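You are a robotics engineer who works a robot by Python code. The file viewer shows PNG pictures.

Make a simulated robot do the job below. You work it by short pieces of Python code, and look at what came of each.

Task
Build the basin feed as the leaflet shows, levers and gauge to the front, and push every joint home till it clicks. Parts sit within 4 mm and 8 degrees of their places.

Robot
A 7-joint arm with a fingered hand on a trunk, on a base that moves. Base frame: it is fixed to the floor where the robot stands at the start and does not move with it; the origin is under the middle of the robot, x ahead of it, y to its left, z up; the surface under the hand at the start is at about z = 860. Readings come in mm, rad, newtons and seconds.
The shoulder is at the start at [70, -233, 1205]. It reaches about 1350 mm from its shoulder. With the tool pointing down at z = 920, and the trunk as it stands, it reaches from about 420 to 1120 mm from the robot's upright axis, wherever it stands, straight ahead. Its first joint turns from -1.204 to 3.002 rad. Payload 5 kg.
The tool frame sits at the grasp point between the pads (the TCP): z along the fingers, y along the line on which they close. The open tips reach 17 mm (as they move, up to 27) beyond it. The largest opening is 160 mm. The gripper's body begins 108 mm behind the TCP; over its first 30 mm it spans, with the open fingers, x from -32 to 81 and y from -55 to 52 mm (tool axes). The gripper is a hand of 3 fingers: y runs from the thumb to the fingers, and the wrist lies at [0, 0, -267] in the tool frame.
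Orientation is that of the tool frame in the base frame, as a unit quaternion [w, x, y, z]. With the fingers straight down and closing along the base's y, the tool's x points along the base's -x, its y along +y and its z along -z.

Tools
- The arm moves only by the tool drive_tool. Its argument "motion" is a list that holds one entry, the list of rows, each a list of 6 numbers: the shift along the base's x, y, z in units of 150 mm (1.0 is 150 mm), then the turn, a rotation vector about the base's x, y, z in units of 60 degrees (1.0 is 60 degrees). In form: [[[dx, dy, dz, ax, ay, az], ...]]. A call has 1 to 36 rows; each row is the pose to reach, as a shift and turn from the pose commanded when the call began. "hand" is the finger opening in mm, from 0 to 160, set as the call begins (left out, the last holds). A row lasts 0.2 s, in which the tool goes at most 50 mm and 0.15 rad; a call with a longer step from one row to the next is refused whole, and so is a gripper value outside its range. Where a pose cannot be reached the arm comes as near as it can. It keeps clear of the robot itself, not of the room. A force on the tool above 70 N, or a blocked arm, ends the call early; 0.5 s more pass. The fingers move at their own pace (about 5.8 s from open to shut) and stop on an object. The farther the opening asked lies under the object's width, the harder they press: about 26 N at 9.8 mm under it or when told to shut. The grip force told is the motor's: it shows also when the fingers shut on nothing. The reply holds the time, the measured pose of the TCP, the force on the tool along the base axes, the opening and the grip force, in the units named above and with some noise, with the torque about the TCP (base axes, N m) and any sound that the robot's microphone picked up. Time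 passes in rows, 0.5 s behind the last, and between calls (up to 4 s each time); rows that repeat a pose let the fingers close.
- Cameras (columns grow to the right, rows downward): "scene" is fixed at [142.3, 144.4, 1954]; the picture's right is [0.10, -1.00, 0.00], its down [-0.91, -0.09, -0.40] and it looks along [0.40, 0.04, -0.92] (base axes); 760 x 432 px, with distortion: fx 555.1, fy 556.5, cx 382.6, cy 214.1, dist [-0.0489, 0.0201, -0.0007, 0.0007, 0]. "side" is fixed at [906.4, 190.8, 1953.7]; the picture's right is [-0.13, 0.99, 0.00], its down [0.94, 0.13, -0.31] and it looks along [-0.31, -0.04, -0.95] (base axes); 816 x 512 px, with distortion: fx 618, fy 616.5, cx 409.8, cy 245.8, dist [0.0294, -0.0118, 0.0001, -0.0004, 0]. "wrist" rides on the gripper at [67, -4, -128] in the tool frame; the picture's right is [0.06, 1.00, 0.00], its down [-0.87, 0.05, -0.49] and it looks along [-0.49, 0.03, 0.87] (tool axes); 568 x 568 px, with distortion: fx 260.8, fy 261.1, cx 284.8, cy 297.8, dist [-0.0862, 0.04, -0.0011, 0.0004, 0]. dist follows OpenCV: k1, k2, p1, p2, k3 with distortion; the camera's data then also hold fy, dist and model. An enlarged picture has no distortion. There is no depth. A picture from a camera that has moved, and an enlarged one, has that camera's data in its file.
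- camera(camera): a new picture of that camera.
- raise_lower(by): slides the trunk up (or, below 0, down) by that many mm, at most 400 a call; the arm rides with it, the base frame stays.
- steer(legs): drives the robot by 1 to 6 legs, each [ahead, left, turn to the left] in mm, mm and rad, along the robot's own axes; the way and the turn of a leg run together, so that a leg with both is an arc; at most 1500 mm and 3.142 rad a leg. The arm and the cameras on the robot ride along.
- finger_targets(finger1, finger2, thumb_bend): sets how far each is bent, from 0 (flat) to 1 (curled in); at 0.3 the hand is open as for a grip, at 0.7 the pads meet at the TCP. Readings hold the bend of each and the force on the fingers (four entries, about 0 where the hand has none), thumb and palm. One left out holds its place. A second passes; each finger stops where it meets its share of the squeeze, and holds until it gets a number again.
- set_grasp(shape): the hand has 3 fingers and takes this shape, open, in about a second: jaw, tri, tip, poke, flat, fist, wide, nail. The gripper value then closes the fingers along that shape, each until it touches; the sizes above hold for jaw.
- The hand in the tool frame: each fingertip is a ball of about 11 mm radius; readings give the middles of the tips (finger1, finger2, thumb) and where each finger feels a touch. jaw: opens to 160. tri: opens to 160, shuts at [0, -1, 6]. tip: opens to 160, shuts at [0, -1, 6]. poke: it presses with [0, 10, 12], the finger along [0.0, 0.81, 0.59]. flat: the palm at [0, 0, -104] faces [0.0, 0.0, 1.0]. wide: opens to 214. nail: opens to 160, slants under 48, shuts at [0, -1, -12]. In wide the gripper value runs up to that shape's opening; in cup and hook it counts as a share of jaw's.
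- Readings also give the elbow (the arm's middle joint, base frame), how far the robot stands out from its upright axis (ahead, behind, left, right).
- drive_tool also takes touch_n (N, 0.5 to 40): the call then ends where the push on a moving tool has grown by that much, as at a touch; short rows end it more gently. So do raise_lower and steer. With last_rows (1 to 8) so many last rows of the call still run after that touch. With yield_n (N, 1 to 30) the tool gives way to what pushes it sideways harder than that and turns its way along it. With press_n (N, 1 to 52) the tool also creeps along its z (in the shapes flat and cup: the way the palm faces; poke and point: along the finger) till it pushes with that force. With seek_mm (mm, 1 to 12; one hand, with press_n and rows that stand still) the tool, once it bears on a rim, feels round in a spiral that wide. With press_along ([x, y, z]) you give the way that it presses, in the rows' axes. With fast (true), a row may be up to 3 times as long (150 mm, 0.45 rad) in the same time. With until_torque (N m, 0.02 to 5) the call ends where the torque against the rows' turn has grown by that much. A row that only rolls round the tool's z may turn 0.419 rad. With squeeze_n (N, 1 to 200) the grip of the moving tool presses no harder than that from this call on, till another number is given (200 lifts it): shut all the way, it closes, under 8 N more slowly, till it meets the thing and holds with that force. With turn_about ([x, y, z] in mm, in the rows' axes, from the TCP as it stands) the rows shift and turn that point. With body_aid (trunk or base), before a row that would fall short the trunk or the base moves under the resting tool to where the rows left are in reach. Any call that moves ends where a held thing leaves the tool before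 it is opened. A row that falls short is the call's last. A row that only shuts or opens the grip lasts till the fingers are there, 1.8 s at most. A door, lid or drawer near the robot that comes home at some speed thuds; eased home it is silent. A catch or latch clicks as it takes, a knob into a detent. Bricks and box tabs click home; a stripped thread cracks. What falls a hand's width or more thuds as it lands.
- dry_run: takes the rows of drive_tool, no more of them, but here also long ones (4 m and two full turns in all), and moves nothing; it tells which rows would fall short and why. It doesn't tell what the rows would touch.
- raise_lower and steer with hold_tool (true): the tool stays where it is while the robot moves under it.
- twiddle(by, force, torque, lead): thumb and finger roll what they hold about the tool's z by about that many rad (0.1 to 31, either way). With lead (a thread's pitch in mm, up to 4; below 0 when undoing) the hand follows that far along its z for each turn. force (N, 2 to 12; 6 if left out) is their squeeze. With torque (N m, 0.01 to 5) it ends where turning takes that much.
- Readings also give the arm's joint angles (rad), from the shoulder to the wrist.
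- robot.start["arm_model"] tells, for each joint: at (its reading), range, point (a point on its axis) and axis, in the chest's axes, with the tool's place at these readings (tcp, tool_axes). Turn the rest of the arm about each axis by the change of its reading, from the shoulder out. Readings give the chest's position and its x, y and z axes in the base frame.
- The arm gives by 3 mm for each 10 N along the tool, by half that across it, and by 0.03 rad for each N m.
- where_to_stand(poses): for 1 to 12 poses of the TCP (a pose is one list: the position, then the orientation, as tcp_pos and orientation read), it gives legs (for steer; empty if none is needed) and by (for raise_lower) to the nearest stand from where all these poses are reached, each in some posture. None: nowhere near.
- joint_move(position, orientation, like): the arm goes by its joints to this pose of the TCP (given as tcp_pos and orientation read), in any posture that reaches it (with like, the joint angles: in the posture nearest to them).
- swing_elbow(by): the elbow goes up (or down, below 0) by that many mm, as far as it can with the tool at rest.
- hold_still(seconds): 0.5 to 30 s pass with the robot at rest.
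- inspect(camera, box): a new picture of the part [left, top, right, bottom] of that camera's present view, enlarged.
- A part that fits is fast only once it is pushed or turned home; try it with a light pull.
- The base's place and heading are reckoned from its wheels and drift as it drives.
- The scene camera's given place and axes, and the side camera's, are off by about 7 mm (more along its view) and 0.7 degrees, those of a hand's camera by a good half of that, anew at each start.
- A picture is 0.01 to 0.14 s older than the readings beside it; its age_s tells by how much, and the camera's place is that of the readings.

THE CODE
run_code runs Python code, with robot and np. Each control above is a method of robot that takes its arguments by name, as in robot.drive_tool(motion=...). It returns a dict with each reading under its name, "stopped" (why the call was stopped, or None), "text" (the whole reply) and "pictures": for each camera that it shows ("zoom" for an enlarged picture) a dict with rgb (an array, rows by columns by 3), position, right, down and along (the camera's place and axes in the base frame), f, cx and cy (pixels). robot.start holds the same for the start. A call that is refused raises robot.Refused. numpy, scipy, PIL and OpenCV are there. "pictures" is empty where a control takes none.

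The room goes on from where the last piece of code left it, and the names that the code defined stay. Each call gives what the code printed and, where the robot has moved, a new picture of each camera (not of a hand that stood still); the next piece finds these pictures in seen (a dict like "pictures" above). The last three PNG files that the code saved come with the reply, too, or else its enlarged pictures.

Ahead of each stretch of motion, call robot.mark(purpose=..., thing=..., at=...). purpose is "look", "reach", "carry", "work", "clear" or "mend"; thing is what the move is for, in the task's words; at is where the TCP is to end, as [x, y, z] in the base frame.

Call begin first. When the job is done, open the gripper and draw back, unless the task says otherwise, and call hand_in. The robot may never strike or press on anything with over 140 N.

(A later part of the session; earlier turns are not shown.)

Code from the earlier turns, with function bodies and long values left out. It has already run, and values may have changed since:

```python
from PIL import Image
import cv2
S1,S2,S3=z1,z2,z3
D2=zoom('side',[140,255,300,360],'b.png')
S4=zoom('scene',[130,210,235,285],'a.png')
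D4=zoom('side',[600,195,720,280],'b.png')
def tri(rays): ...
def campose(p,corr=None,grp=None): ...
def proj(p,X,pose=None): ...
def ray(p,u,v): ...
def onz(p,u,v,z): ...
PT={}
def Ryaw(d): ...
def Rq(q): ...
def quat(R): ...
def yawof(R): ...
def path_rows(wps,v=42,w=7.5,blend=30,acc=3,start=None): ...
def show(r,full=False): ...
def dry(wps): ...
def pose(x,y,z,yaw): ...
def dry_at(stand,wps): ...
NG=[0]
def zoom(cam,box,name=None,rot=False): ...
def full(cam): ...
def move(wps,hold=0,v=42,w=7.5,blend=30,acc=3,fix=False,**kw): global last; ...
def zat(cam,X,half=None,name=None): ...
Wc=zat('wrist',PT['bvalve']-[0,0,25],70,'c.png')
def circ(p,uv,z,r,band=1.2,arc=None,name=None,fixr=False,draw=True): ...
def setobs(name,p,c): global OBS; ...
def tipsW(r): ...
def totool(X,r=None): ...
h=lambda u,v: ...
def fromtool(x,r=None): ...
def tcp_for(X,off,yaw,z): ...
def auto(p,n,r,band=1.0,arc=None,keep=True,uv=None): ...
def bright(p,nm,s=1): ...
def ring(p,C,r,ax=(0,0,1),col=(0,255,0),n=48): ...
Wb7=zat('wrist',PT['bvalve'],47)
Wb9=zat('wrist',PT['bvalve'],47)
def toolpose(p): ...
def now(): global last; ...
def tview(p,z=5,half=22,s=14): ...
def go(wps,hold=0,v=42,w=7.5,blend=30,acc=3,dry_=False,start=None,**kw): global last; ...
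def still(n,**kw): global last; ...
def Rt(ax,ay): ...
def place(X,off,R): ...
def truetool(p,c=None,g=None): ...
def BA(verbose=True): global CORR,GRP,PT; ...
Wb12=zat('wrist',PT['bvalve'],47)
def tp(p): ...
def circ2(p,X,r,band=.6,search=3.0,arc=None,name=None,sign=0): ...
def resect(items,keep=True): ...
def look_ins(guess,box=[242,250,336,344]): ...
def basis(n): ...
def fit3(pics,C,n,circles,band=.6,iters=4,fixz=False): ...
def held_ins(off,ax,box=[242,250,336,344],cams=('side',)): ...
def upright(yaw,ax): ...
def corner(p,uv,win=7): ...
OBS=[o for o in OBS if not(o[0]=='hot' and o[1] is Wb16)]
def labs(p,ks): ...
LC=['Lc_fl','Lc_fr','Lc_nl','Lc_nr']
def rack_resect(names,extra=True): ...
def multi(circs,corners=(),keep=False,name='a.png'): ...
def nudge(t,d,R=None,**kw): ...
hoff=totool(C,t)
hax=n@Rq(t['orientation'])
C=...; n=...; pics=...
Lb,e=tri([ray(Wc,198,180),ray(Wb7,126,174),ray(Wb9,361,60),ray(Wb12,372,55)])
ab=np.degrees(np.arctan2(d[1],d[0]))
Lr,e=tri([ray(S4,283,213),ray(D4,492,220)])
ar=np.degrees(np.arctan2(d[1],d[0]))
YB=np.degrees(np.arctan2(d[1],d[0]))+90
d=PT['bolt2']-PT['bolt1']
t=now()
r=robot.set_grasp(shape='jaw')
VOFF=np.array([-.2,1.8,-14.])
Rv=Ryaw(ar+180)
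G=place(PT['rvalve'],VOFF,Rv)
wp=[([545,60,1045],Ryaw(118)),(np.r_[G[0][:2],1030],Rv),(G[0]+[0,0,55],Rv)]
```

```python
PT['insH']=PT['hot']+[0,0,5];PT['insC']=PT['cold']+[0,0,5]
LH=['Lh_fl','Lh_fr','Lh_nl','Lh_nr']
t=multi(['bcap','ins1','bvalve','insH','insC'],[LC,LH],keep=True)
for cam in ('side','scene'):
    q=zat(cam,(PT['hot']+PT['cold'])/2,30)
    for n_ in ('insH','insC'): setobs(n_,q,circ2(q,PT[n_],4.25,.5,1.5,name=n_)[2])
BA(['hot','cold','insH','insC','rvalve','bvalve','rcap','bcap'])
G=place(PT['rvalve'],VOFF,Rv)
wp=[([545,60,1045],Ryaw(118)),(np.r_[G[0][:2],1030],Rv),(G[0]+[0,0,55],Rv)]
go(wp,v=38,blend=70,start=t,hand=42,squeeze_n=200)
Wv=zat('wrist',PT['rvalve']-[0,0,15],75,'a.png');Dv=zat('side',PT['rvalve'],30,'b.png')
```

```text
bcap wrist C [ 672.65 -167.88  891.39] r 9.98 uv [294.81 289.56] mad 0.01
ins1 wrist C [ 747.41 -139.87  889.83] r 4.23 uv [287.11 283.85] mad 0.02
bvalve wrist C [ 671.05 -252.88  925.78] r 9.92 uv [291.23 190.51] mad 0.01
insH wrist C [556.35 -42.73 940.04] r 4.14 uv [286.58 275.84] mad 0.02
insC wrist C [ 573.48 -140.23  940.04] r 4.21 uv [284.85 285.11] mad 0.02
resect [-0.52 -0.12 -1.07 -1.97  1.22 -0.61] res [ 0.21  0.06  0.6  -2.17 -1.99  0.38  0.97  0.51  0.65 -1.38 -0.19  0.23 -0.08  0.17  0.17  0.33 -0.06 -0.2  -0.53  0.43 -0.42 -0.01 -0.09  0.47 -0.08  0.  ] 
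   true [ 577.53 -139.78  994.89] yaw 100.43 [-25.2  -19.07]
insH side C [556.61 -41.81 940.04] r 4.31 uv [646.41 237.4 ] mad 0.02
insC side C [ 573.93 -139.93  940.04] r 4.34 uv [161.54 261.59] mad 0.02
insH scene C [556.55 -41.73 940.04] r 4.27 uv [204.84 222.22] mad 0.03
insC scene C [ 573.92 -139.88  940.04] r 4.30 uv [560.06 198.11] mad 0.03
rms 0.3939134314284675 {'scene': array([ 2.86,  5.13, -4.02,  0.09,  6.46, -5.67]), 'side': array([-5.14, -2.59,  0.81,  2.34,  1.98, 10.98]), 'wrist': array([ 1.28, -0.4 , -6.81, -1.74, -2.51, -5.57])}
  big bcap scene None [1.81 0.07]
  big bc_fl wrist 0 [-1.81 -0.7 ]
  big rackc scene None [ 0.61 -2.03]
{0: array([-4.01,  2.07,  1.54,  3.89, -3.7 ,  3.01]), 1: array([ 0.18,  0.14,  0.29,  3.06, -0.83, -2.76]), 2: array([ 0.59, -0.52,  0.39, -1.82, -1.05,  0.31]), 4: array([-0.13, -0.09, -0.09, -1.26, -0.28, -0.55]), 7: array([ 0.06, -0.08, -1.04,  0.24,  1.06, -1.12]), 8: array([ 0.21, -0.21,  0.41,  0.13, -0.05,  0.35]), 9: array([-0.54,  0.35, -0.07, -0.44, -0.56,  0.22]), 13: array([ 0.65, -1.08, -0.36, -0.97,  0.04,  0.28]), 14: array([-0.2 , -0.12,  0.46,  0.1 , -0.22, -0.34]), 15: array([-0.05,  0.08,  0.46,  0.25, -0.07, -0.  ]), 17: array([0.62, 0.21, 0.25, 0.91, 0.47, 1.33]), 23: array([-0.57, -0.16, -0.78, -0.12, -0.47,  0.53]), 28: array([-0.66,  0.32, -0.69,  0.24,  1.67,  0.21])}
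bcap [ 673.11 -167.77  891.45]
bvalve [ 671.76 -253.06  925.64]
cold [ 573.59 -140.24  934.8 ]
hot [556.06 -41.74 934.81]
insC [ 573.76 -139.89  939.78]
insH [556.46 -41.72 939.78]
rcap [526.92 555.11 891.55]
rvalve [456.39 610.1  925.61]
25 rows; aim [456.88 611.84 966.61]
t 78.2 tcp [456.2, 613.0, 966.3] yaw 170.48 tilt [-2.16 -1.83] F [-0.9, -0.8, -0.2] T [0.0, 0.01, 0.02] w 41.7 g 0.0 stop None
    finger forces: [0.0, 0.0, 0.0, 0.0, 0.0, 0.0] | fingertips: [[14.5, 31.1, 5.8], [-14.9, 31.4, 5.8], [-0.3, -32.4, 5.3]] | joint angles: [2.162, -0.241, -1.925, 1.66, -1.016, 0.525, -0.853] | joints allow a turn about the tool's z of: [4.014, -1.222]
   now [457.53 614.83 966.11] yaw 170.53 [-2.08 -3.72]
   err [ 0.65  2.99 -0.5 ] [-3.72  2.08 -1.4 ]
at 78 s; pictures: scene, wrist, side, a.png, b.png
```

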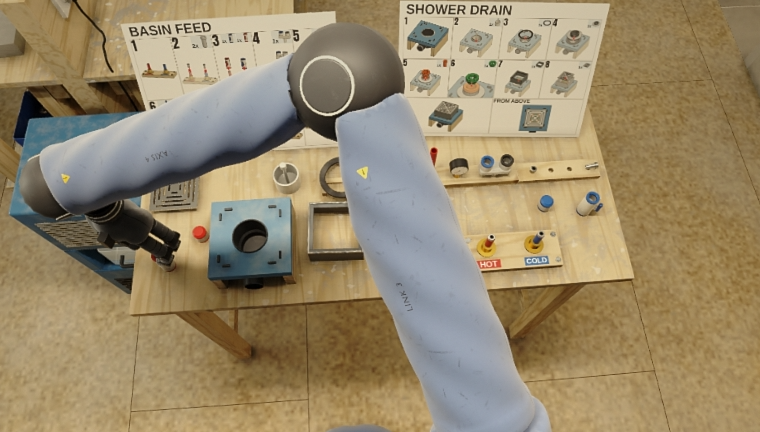

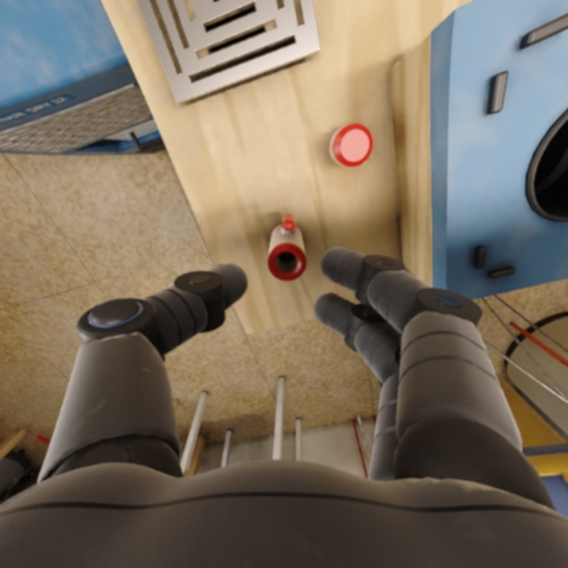

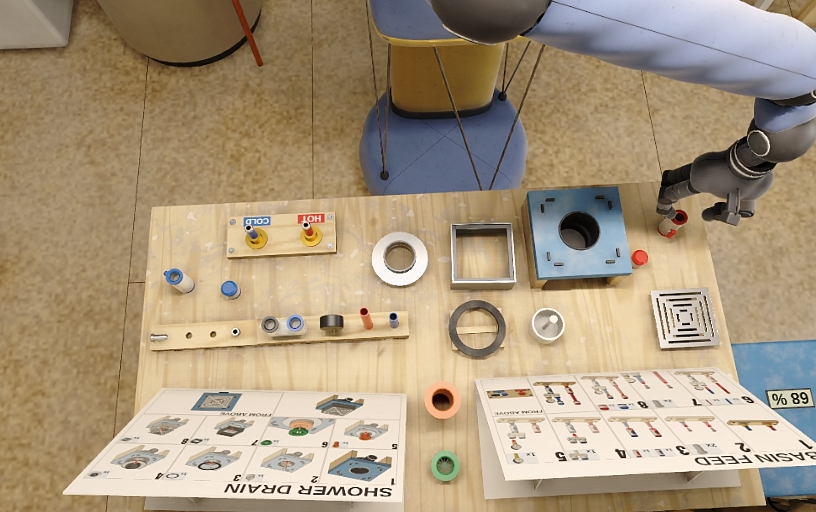

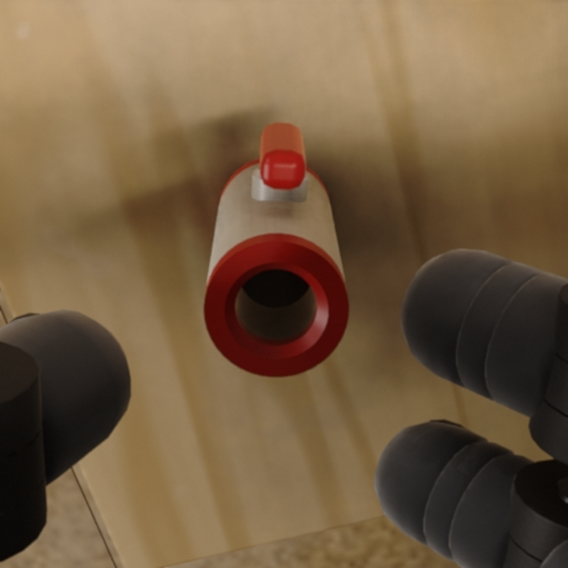

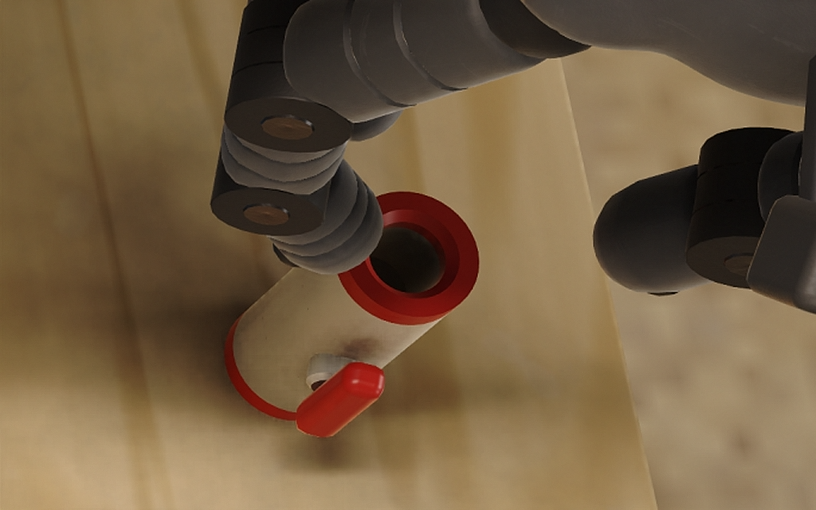

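```python
setobs('rcap',S4,circ2(S4,PT['rcap'],10,.5,1.5,name='rcap')[2]);setobs('rcap',D4,circ2(D4,PT['rcap'],10,.5,1.5,name='rcap')[2])
setobs('bcap',S2,circ2(S2,PT['bcap'],10,.5,1.0,name='bcap')[2]);setobs('bcap',D2,circ2(D2,PT['bcap'],10,.5,1.0,name='bcap')[2])
t=multi([('rvalve',{'r':14,'arc':(70,270)}),'rcap'],keep=True)
BA(['hot','cold','rvalve','bvalve','rcap','bcap'])
t=tp(Wv);print(totool(PT['rvalve'],t))
Lr,e=tri([ray(S4,283,213),ray(D4,492,220),ray(Wv,283,168),ray(Dv,365,377)]);d=Lr-PT['rvalve'];ar=np.degrees(np.arctan2(d[1],d[0]));print('red lever',d,ar)
```

```text
rcap scene C [526.63 555.28 891.55] r 9.96 uv [473.65 121.23] mad 0.04
rcap side C [526.73 555.3  891.55] r 9.97 uv [297.44 368.53] mad 0.03
bcap scene C [ 673.64 -167.97  891.45] r 10.23 uv [324.3 296.9] mad 0.11
bcap side C [ 672.92 -168.    891.45] r 9.99 uv [445.42 157.95] mad 0.03
rvalve wrist C [456.97 612.04 925.61] r 13.97 uv [266.44 283.3 ] mad 0.02
rcap wrist C [527.42 557.09 891.55] r 10.05 uv [261.91 286.16] mad 0.02
resect [ 1.82  0.3   0.   -0.25  0.82  0.05] res [ 0.14  0.06 -0.01 -0.02] 
   true [457.04 612.93 966.28] yaw 170.55 [-2.4  -4.42]
rms 0.3624660835588896 {'scene': array([ 2.67,  5.08, -5.23,  0.35,  6.15, -4.45]), 'side': array([-5.74, -2.66, -0.54,  2.09,  3.01, 11.67]), 'wrist': array([ 1.35, -0.32, -6.96, -1.52, -2.75, -4.62])}
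  big bc_fl wrist 0 [-1.82 -0.73]
  big rackc scene None [ 0.6  -1.95]
{0: array([-3.7 ,  2.43,  1.22,  3.28, -3.4 ,  3.26]), 1: array([ 0.49,  0.49, -0.02,  2.44, -0.52, -2.51]), 2: array([ 0.54, -0.7 ,  0.38, -2.12, -1.29,  0.48]), 4: array([-0.22, -0.1 , -0.08, -0.39, -0.34, -0.38]), 7: array([ 0.03, -0.14, -1.03,  0.22,  1.  , -1.09]), 8: array([ 0.19, -0.3 ,  0.4 , -0.07, -0.09,  0.26]), 9: array([-0.59,  0.31, -0.07, -0.39, -0.62,  0.2 ]), 13: array([ 0.59, -1.07, -0.39, -0.66,  0.03,  0.3 ]), 14: array([-0.25, -0.2 ,  0.45,  0.28, -0.15, -0.18]), 15: array([-0.09, -0.  ,  0.46,  0.41, -0.05,  0.17]), 17: array([0.57, 0.42, 0.44, 0.55, 0.07, 1.09]), 23: array([-0.68, -0.01, -0.69, -0.16, -0.24,  0.47]), 28: array([-0.67,  0.43, -0.61, -0.09,  1.52,  0.06]), 29: array([ 0.5 , -0.01,  0.23, -0.12,  0.41, -0.13])}
bcap [ 673.07 -167.74  891.62]
bvalve [ 671.66 -253.01  925.7 ]
cold [ 573.5  -139.98  934.76]
hot [556.04 -41.38 934.78]
rcap [527.23 556.44 891.65]
rvalve [456.87 611.42 925.72]
[ 0.06  2.73 40.21]
red lever [ 23.    -3.85 -15.48] -9.509462648975461
at 78 s; pictures: a.png
```

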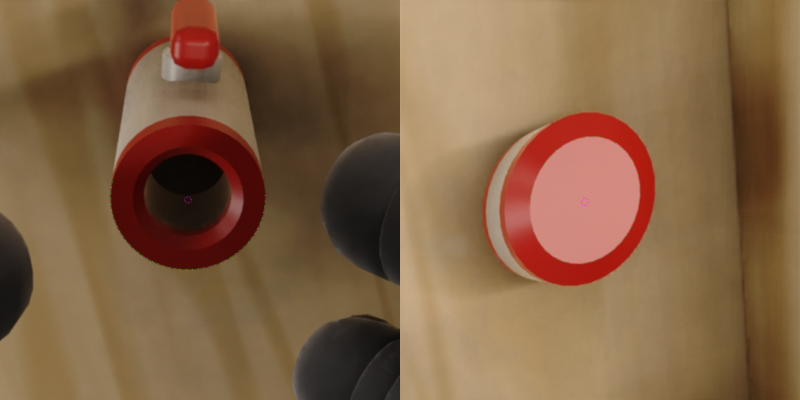

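```python
VOFF=np.array([-.2,2.7,-14.])
G=place(PT['rvalve'],VOFF,Ryaw(ar+180))
go([G],v=18,acc=2,start=t,hand=32)
VAL=[(14.0,0),(9.95,0)]
def held_top(off,ax=(0,0,-1),cams=(),circles=VAL,half=55,fixz=False,search=3):
    t=tp(full('wrist'));R=Rq(t['orientation']);X=fromtool(off,t)
    p=zat('wrist',X,half)
    C,_,_=circ2(p,X,circles[0][0],.6,search)
    pics=[p]+[zat(c,C-[0,0,25],30) for c in cams]
    C,n=fit3([p],C,R@np.array(ax),circles,fixz=fixz)
    print('   in tool',totool(C,t),n@R*100);return pics,C,n,t
pics,C,n,t=held_top(VOFF);bright(pics[0],'a.png')
e=totool(C,t)-VOFF
if np.abs(e[:2]).max()<2.5:
    R_=Rq(t['orientation']);nudge(t,R_@np.r_[e[:2]*.6,0],hold=4,hand=0)
    pics,C,n,t=held_top(VOFF,cams=('side',));bright(pics[0],'b.png');bright(pics[1],'c.png')
```

```text
5 rows; aim [457.52 614.05 911.72]
t 79.6 tcp [456.2, 612.6, 910.7] yaw 170.48 tilt [-1.66  4.15] F [-0.2, 0.2, -0.8] T [0.0, 0.01, 0.0] w 30.8 g 0.1 stop None
    finger forces: [0.0, 0.0, 0.0, 0.0, 0.1, 0.0] | fingertips: [[15.5, 27.1, 6.2], [-14.6, 25.6, 7.0], [0.2, -26.2, 4.8]] | joint angles: [2.093, -0.255, -1.963, 1.669, -0.988, 0.447, -0.84] | joints allow a turn about the tool's z of: [4.014, -1.047]
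   now [456.6  613.69 911.23] yaw 170.42 [-3.19  2.8 ]
   err [-0.91 -0.36 -0.49] [ 2.8   3.19 -1.19]
None wrist C [456.34 612.05 925.23] r 14.08 uv [274.52 283.26] mad 0.01
fit3 C [456.89 611.97 926.19] axis [ -0.22   0.15 100.  ] tilt 0.2 dr [-0.02  0.03] mad 0.017
   in tool [  0.51   1.62 -14.97] [  -0.6    -0.34 -100.  ]
5 rows; aim [457.13 614.26 911.23]
t 81.6 tcp [455.4, 612.7, 911.0] yaw 170.48 tilt [-1.49  6.14] F [0.2, 0.4, 0.0] T [-0.02, -0.01, -0.01] w 18.5 g 26.2 stop None
    mean force: [-0.06, -0.11, 0.03] | finger forces: [14.5, 10.4, 0.0, 0.0, 22.4, 0.0] | fingertips: [[14.5, 19.7, 6.1], [-14.9, 18.2, 6.3], [0.4, -19.2, 4.4]] | touch: [[11.7, 13.1, 5.8], [-9.3, 14.0, 6.4], [0.5, -9.9, 4.6]] | joint angles: [2.093, -0.255, -1.962, 1.669, -0.988, 0.449, -0.84] | joints allow a turn about the tool's z of: [4.014, -1.047]
   now [455.07 612.81 912.91] yaw 170.51 [-4.19  3.79]
   err [-2.07 -1.45  1.67] [0.99 1.   1.56]
None wrist C [454.7 607.6 926.9] r 14.23 uv [308.66 281.38] mad 0.12
fit3 C [455.62 607.4  928.4 ] axis [ 0.9  -6.03 99.81] tilt 3.5 dr [-0.02  0.02] mad 0.017
   in tool [  1.37   5.2  -15.51] [  1.41   5.5  -99.84]
at 82 s; pictures: scene, wrist, side, a.png, b.png, c.png
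```

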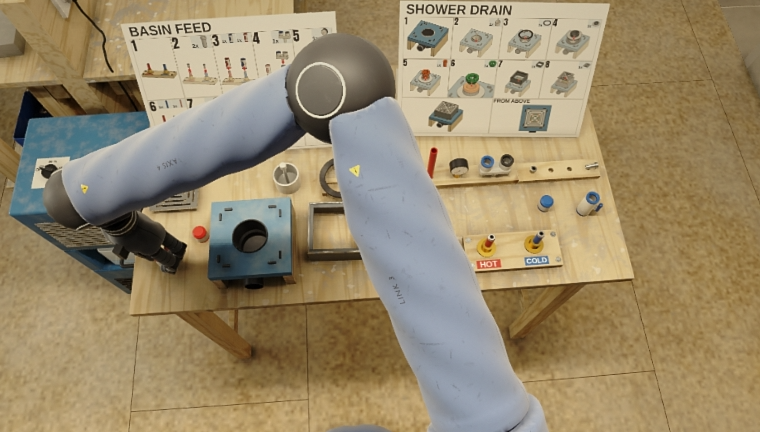

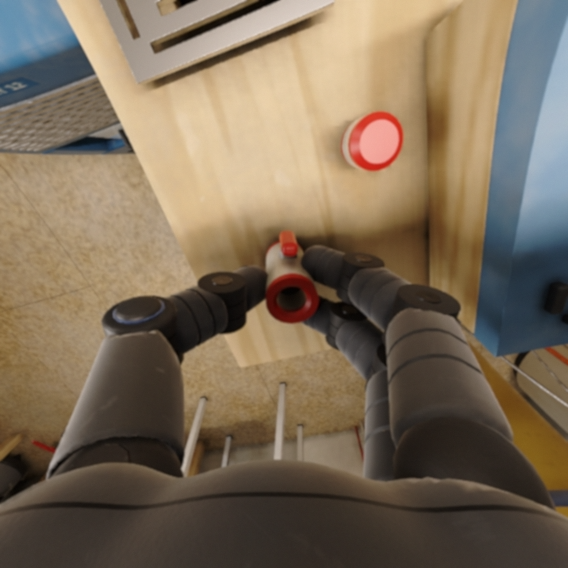

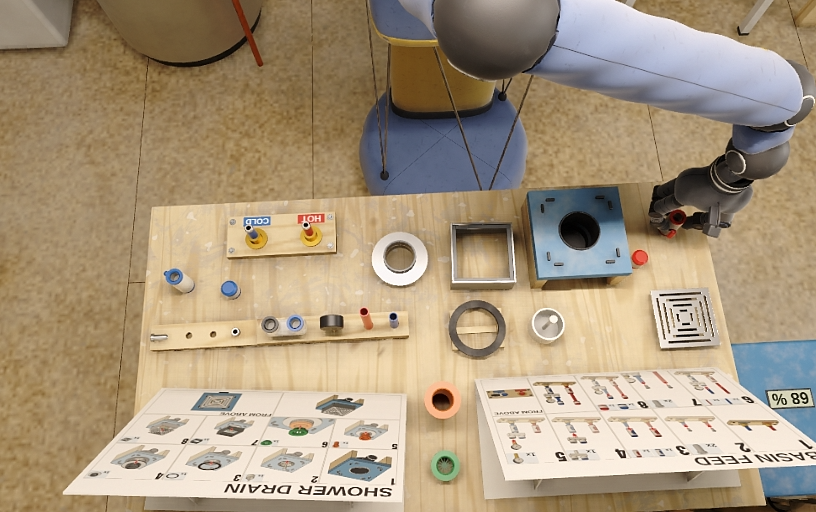

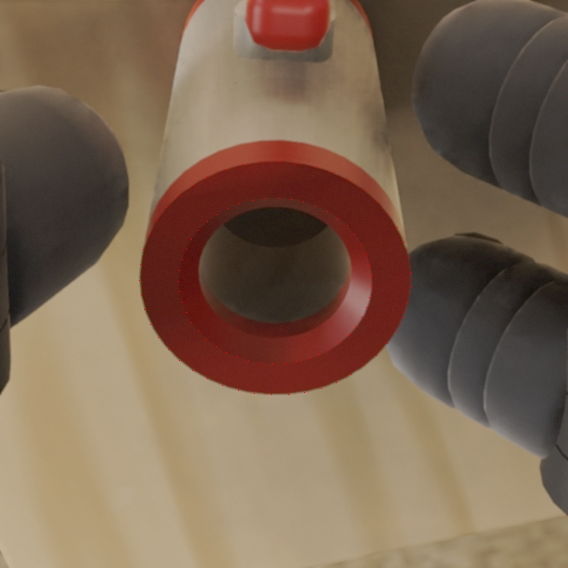

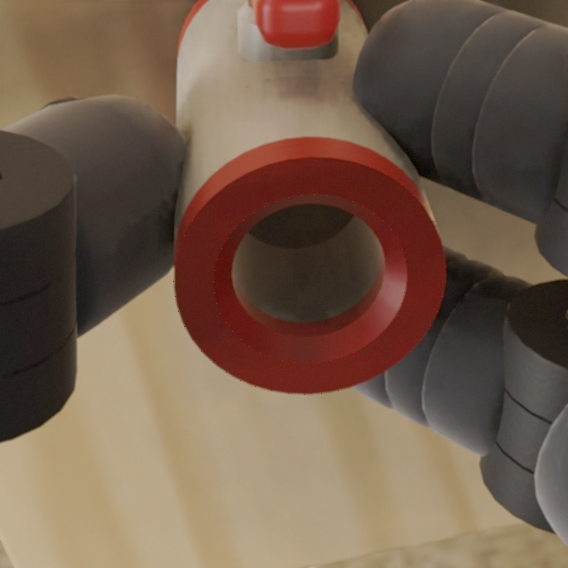

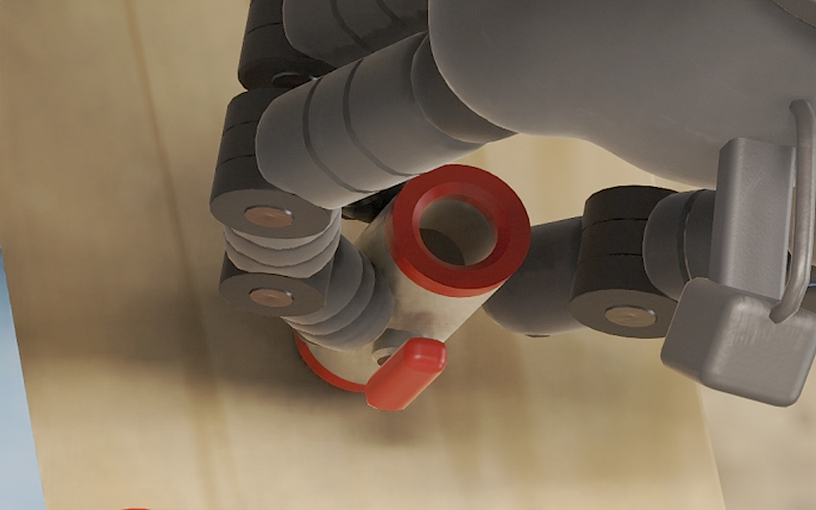

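```python
hoff=totool(C,t);hax=n@Rq(t['orientation']);YB=10.05
RU=upright(YB,hax)
G=place(PT['hot']+[0,0,5+66+7],hoff,RU)
robot.mark(purpose='carry',thing='red valve onto the hot stub',at=list(G[0]-[0,0,35]))
p=t['tcp_pos'];R_=Rq(t['orientation'])
go([(np.r_[p[:2],1040],R_),(np.r_[G[0][:2],1035],RU),G],v=34,w=7.5,blend=45,acc=4,start=t)
pics,C,n,t=held_top(hoff,hax,cams=('side','scene'));bright(pics[0],'a.png');bright(pics[1],'b.png');bright(pics[2],'c.png')
```

```text
29 rows; aim [557.92 -45.46 996.98]
t 88.5 tcp [560.4, -45.4, 995.9] yaw 9.87 tilt [-32.52  51.36] F [-0.9, -0.4, -0.8] T [0.01, 0.0, 0.0] w 18.5 g 25.7 stop None
    finger forces: [15.1, 10.6, 0.0, 0.1, 22.5, 0.0] | fingertips: [[15.2, 18.9, 5.4], [-14.5, 16.9, 6.0], [0.4, -19.2, 4.4]] | touch: [[11.3, 12.7, 6.3], [-8.5, 12.5, 5.8], [-0.8, -10.1, 3.4]] | joint angles: [2.347, 1.005, -2.171, 2.285, -1.332, 0.382, 1.211] | joints allow a turn about the tool's z of: [1.745, -4.189]
   now [559.59 -46.03 995.05] yaw 9.99 [-29.22  48.8 ]
   err [ 1.67 -0.57 -1.93] [-2.87  5.78 -0.91]
None wrist C [ 557.92  -42.19 1010.85] r 13.95 uv [281.17 281.82] mad 0.03
fit3 C [ 557.93  -42.22 1010.93] axis [ 1.6   0.17 99.99] tilt 0.9 dr [-0.02  0.03] mad 0.016
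   in tool [  1.29   4.87 -15.62] [  0.43   5.2  -99.86]
at 89 s; pictures: scene, wrist, side, a.png, b.png, c.png
```

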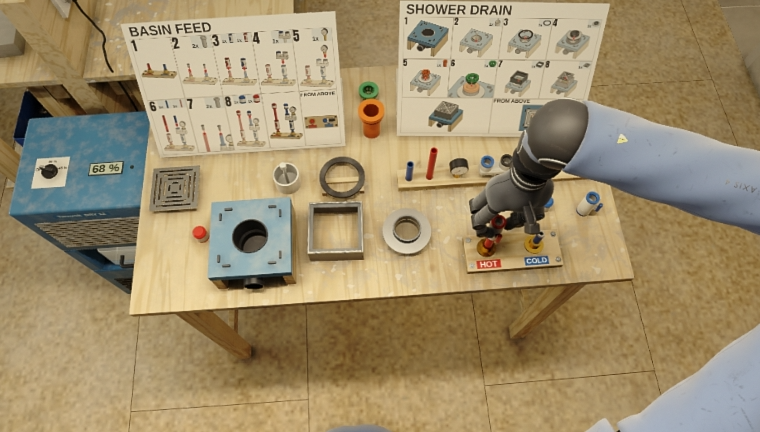

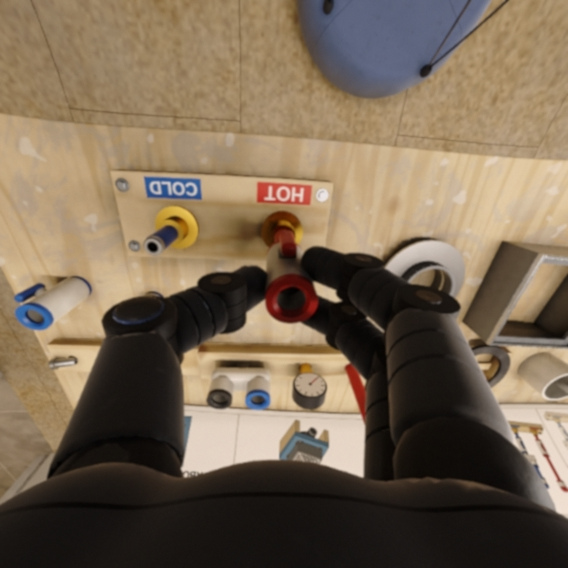

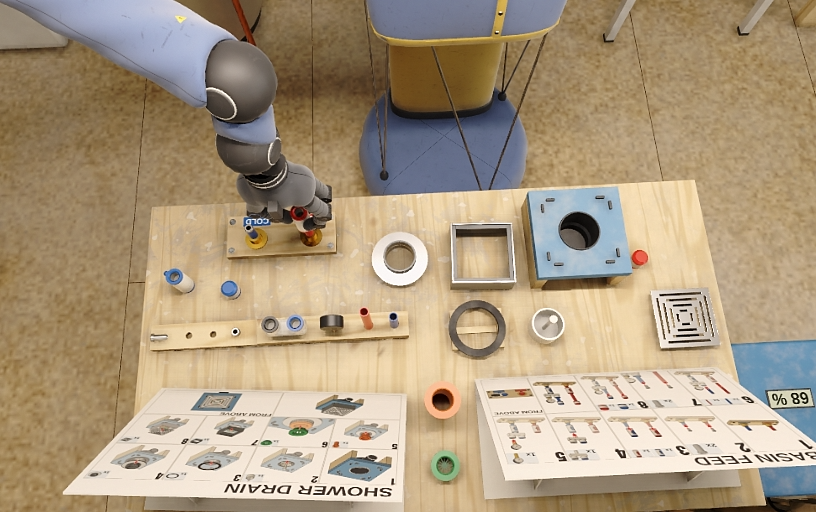

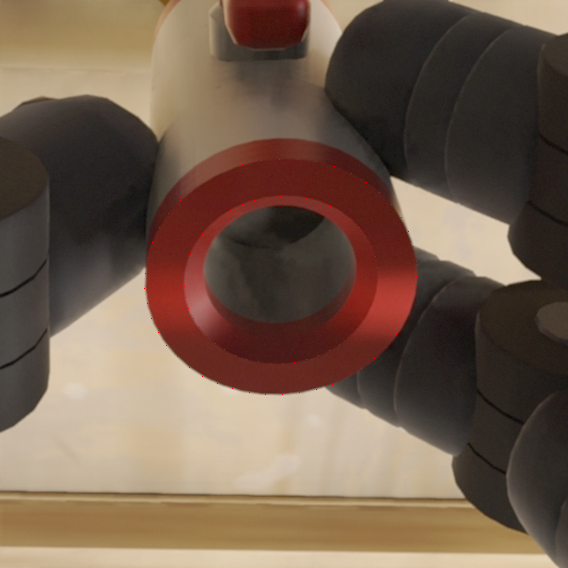

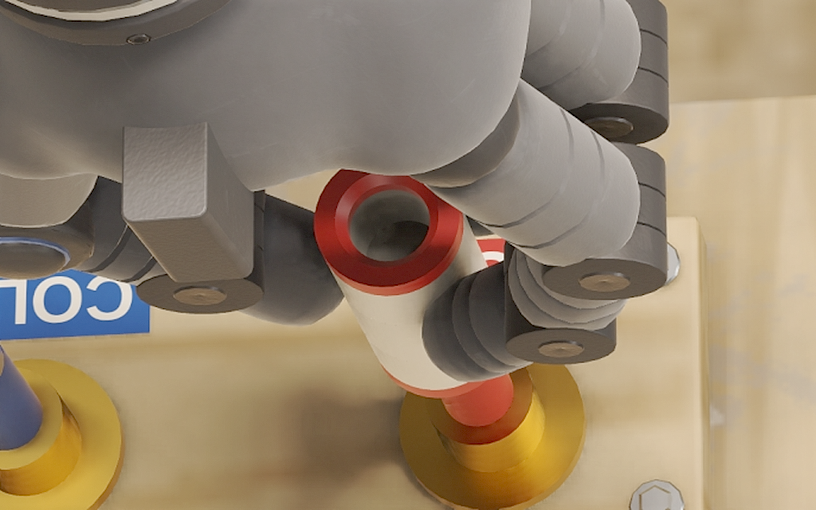

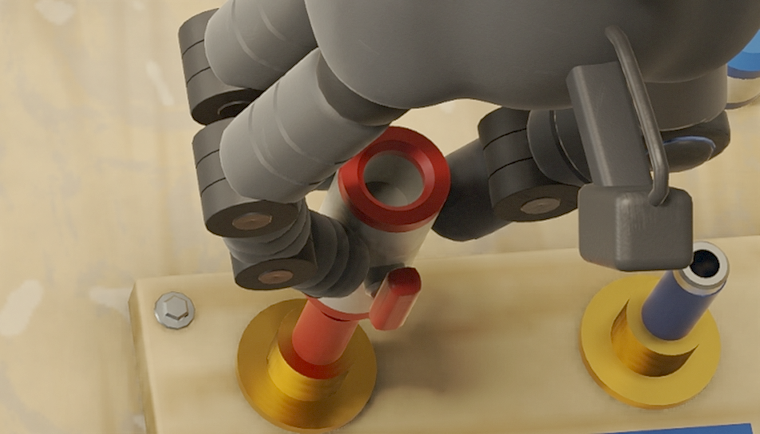

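```python
t=multi(['insC','tee_b','tee_k',('bvalve',{'r':14})],[LC,LH],keep=True)
pics,C,n,t=held_top(hoff,hax,cams=('side','scene'))
C,n=fit3(pics,C,n,VAL)
e=C-n*66-PT['insH'];print('mouth-insert',e,'vs pipe',C-n*66-PT['hot'])
for q in pics: ring(q,C-n*66,14,n)
L,_=tri([ray(pics[0],267,12),ray(pics[2],404,277)]);d=L-C;d-=n*(d@n);print('lever',np.degrees(np.arctan2(d[1],d[0]))%360,d,L-C)
bright(pics[1],'b.png',2);bright(pics[2],'c.png',2)
```

```text
insC wrist C [ 572.18 -140.83  939.69] r 4.25 uv [281.21 277.61] mad 0.02
tee_b wrist C [727.22 -31.38 935.7 ] r 9.88 uv [280.29 268.89] mad 0.04
tee_k wrist C [739.03 -72.36 935.69] r 9.82 uv [284.3  286.83] mad 0.09
bvalve wrist C [ 670.53 -254.62  925.7 ] r 14.06 uv [180.12 278.01] mad 0.04
resect [0.43 1.81 0.7  0.94 1.91 1.43] res [ -0.34   0.13  -0.11   0.42  -0.13 -14.69   0.31   0.22   0.03   0.14  -0.22   0.14   0.01  -0.29  -0.29  -0.35   0.36   0.29   0.18   0.55   0.35   0.17
   0.1   -0.16] 
   true [561.17 -44.91 995.27] yaw 9.97 [-30.68  50.88]
None wrist C [ 559.51  -41.1  1011.08] r 13.95 uv [281.24 281.78] mad 0.03
fit3 C [ 559.54  -41.13 1011.15] axis [ 1.71 -0.07 99.99] tilt 1.0 dr [-0.02  0.02] mad 0.015
   in tool [  1.28   4.87 -15.6 ] [  0.47   5.18 -99.86]
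fit3 C [ 559.54  -41.15 1011.19] axis [ 1.57 -0.07 99.99] tilt 0.9 dr [-0.04  0.02  0.02  0.03 -0.02  0.01] mad 0.028
mouth-insert [2.05 0.26 5.46] vs pipe [ 2.47  0.28 10.42]
lever 194.57592788729224 [-20.61  -5.36   0.32] [-20.89  -5.35 -17.24]
at 89 s; pictures: b.png, c.png
```

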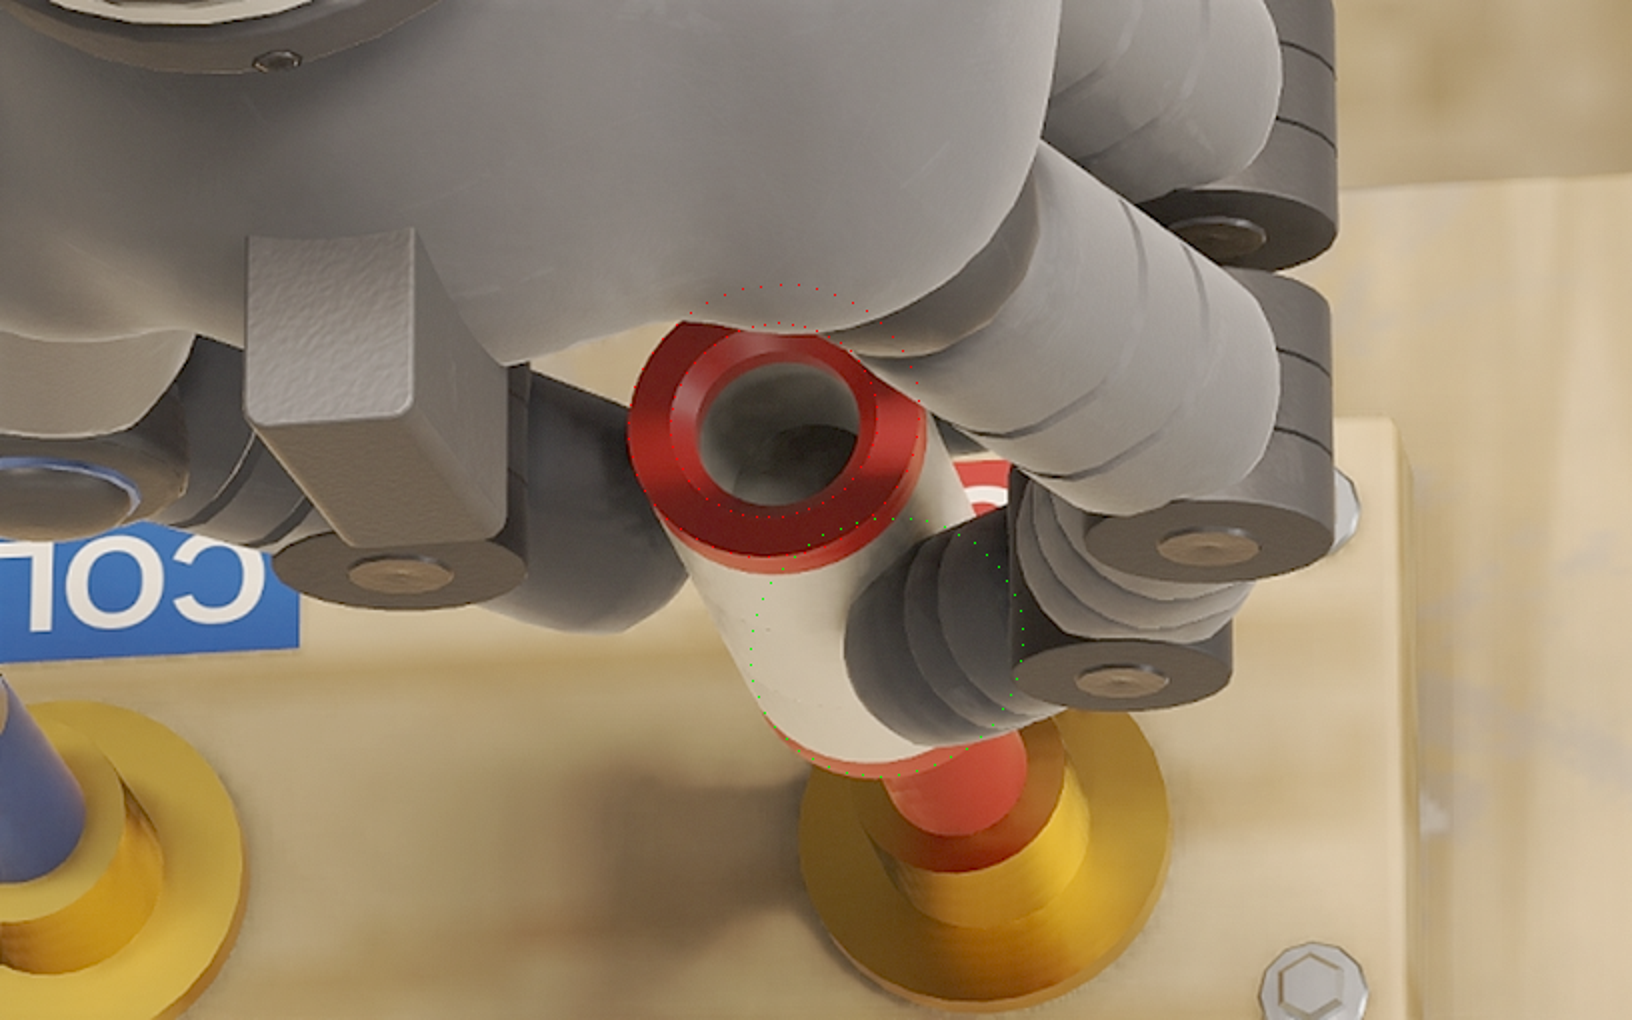

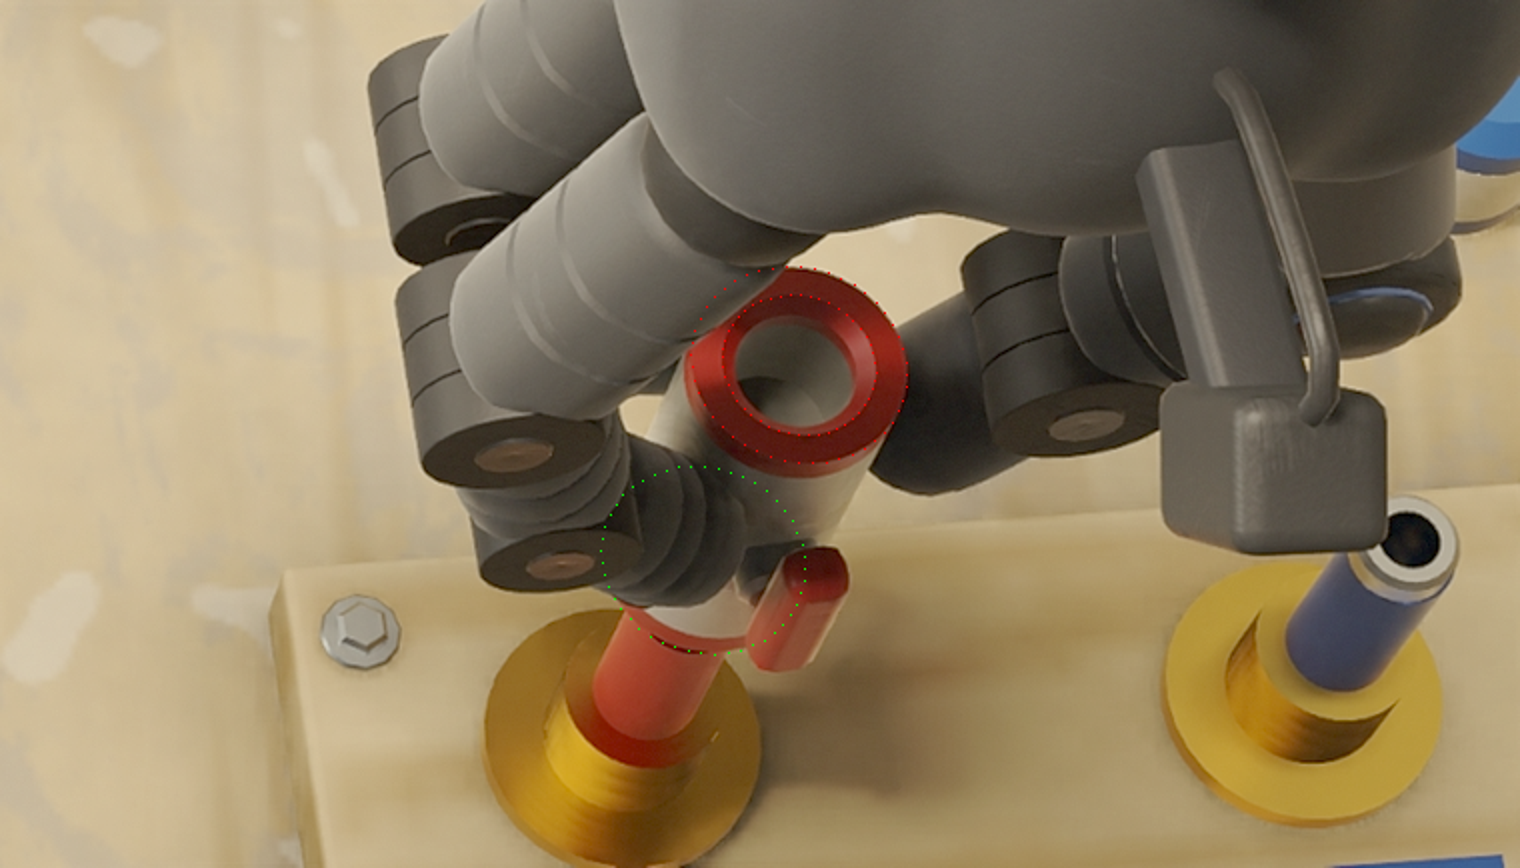

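```python
OBS=[o for o in OBS if not(o[0]=='tee_k' and o[1].get('grp')==NG[0])]
def lever_view(C,n,cam='wrist',angs=(182,186,190,194,198),half=47,name='a.png',ang0=190):
    q=zat(cam,C+[23.2*np.cos(np.radians(ang0)),23.2*np.sin(np.radians(ang0)),-15],half)
    for a in angs:
        d=np.array([np.cos(np.radians(a)),np.sin(np.radians(a)),0]);d-=n*(d@n)
        for rr in np.arange(17,30,.5): ring(q,C+d*rr-n*15,.01,col=(0,255,0) if a==ang0 else (255,255,0),n=1)
    bright(q,name,2);return q
q=lever_view(C,n)
```

```text
at 89 s; pictures: a.png
```

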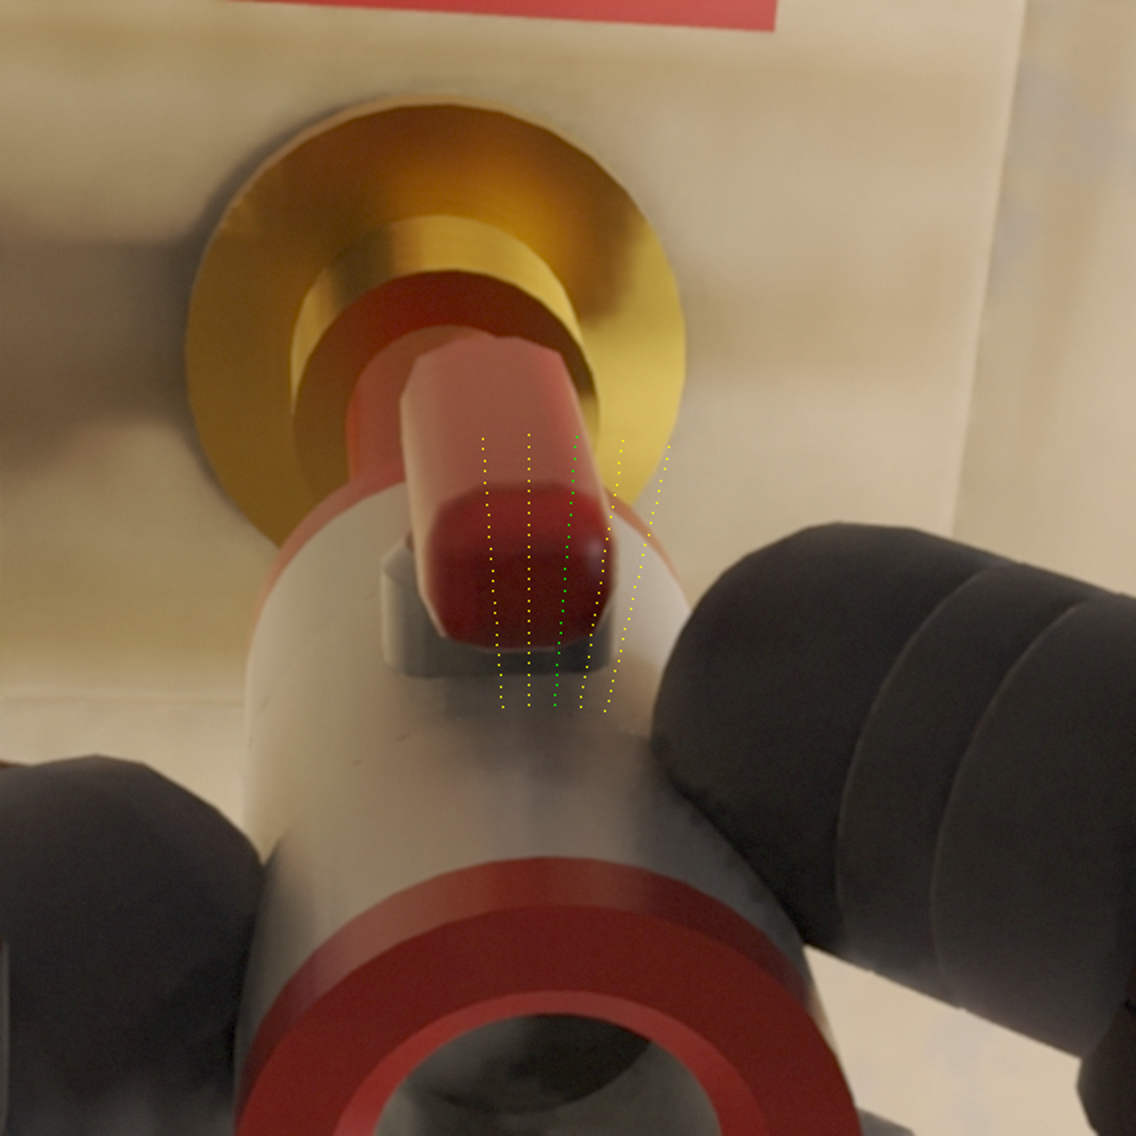

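```python
hoff=totool(C,t);hax=n@Rq(t['orientation'])
RU=upright(YB-4.2,hax);mouth=hoff-hax*65.5
tgt=PT['hot']+[0.5,0,0]
G1=place(tgt+[0,0,6],mouth,RU);G2=place(tgt+[0,0,-24],mouth,RU)
robot.mark(purpose='work',thing='red valve onto the hot stub',at=list(G2[0]))
go([G1,G2],v=3,w=2,acc=2,blend=2,start=t,touch_n=8)
def valve_state(ref):
    global pics,C,n,t
    t=multi([],[LC,LH])
    pics,C,n,t=held_top(hoff,hax,cams=('side','scene'))
    C,n=fit3(pics,C,n,VAL);print('top-ref',C-PT[ref],'mouth-ref',C-n*65.5-PT[ref])
    bright(pics[0],'a.png');bright(pics[1],'b.png');bright(pics[2],'c.png')
valve_state('hot')
```

```text
14 rows; aim [558.13 -45.27 960.39]
t 91.3 tcp [557.1, -46.1, 974.0] yaw 6.08 tilt [-12.64  49.4 ] F [1.9, 0.6, -0.2] T [-0.03, -0.03, -0.02] w 18.7 g 26.2 stop stopped in row 11: the force on the tool changed by as much as was asked; the commanded pose now lies on the row's line, as far along as the tool got
    finger forces: [16.0, 11.9, 0.1, 0.1, 24.2, 0.1] | fingertips: [[15.2, 18.9, 5.4], [-15.0, 17.8, 4.7], [0.4, -19.2, 4.4]] | touch: [[11.4, 13.0, 5.7], [-9.7, 13.1, 6.3], [-0.1, -11.9, 3.0]] | joint angles: [2.323, 1.012, -2.185, 2.311, -1.311, 0.323, 1.299] | joints allow a turn about the tool's z of: [1.571, -4.189] | stopped in row 11: the force on the tool changed by as much as was asked; the commanded pose now lies on the row's line, as far along as the tool got
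   now [555.88 -44.19 973.12] yaw 5.88 [-11.59  49.19]
   err [-2.25  1.08 12.73] [-1.89  0.25  0.55]
resect [-1.27  0.59 -0.32 -0.41 -0.5  -2.08] res [-0.19  0.09  0.02  0.49  0.11 -0.02 -0.03 -0.01  0.07 -0.02 -0.03  0.21  0.01 -0.15 -0.16 -0.42] 
   true [556.52 -45.49 973.64] yaw 5.97 [-10.95  47.82]
None wrist C [554.79 -42.3  989.52] r 14.09 uv [278.82 280.22] mad 0.04
fit3 C [554.72 -42.42 989.65] axis [-1.23 -1.93 99.97] tilt 1.3 dr [-0.02  0.02] mad 0.016
   in tool [  1.56   4.02 -15.82] [  2.02   3.08 -99.93]
fit3 C [554.97 -42.37 989.23] axis [-1.51 -1.81 99.97] tilt 1.4 dr [ 0.01  0.05  0.04  0.05 -0.02  0.01] mad 0.028
top-ref [-1.07 -0.99 54.46] mouth-ref [ -0.08   0.2  -11.02]
at 91 s; pictures: scene, wrist, side, a.png, b.png, c.png
```

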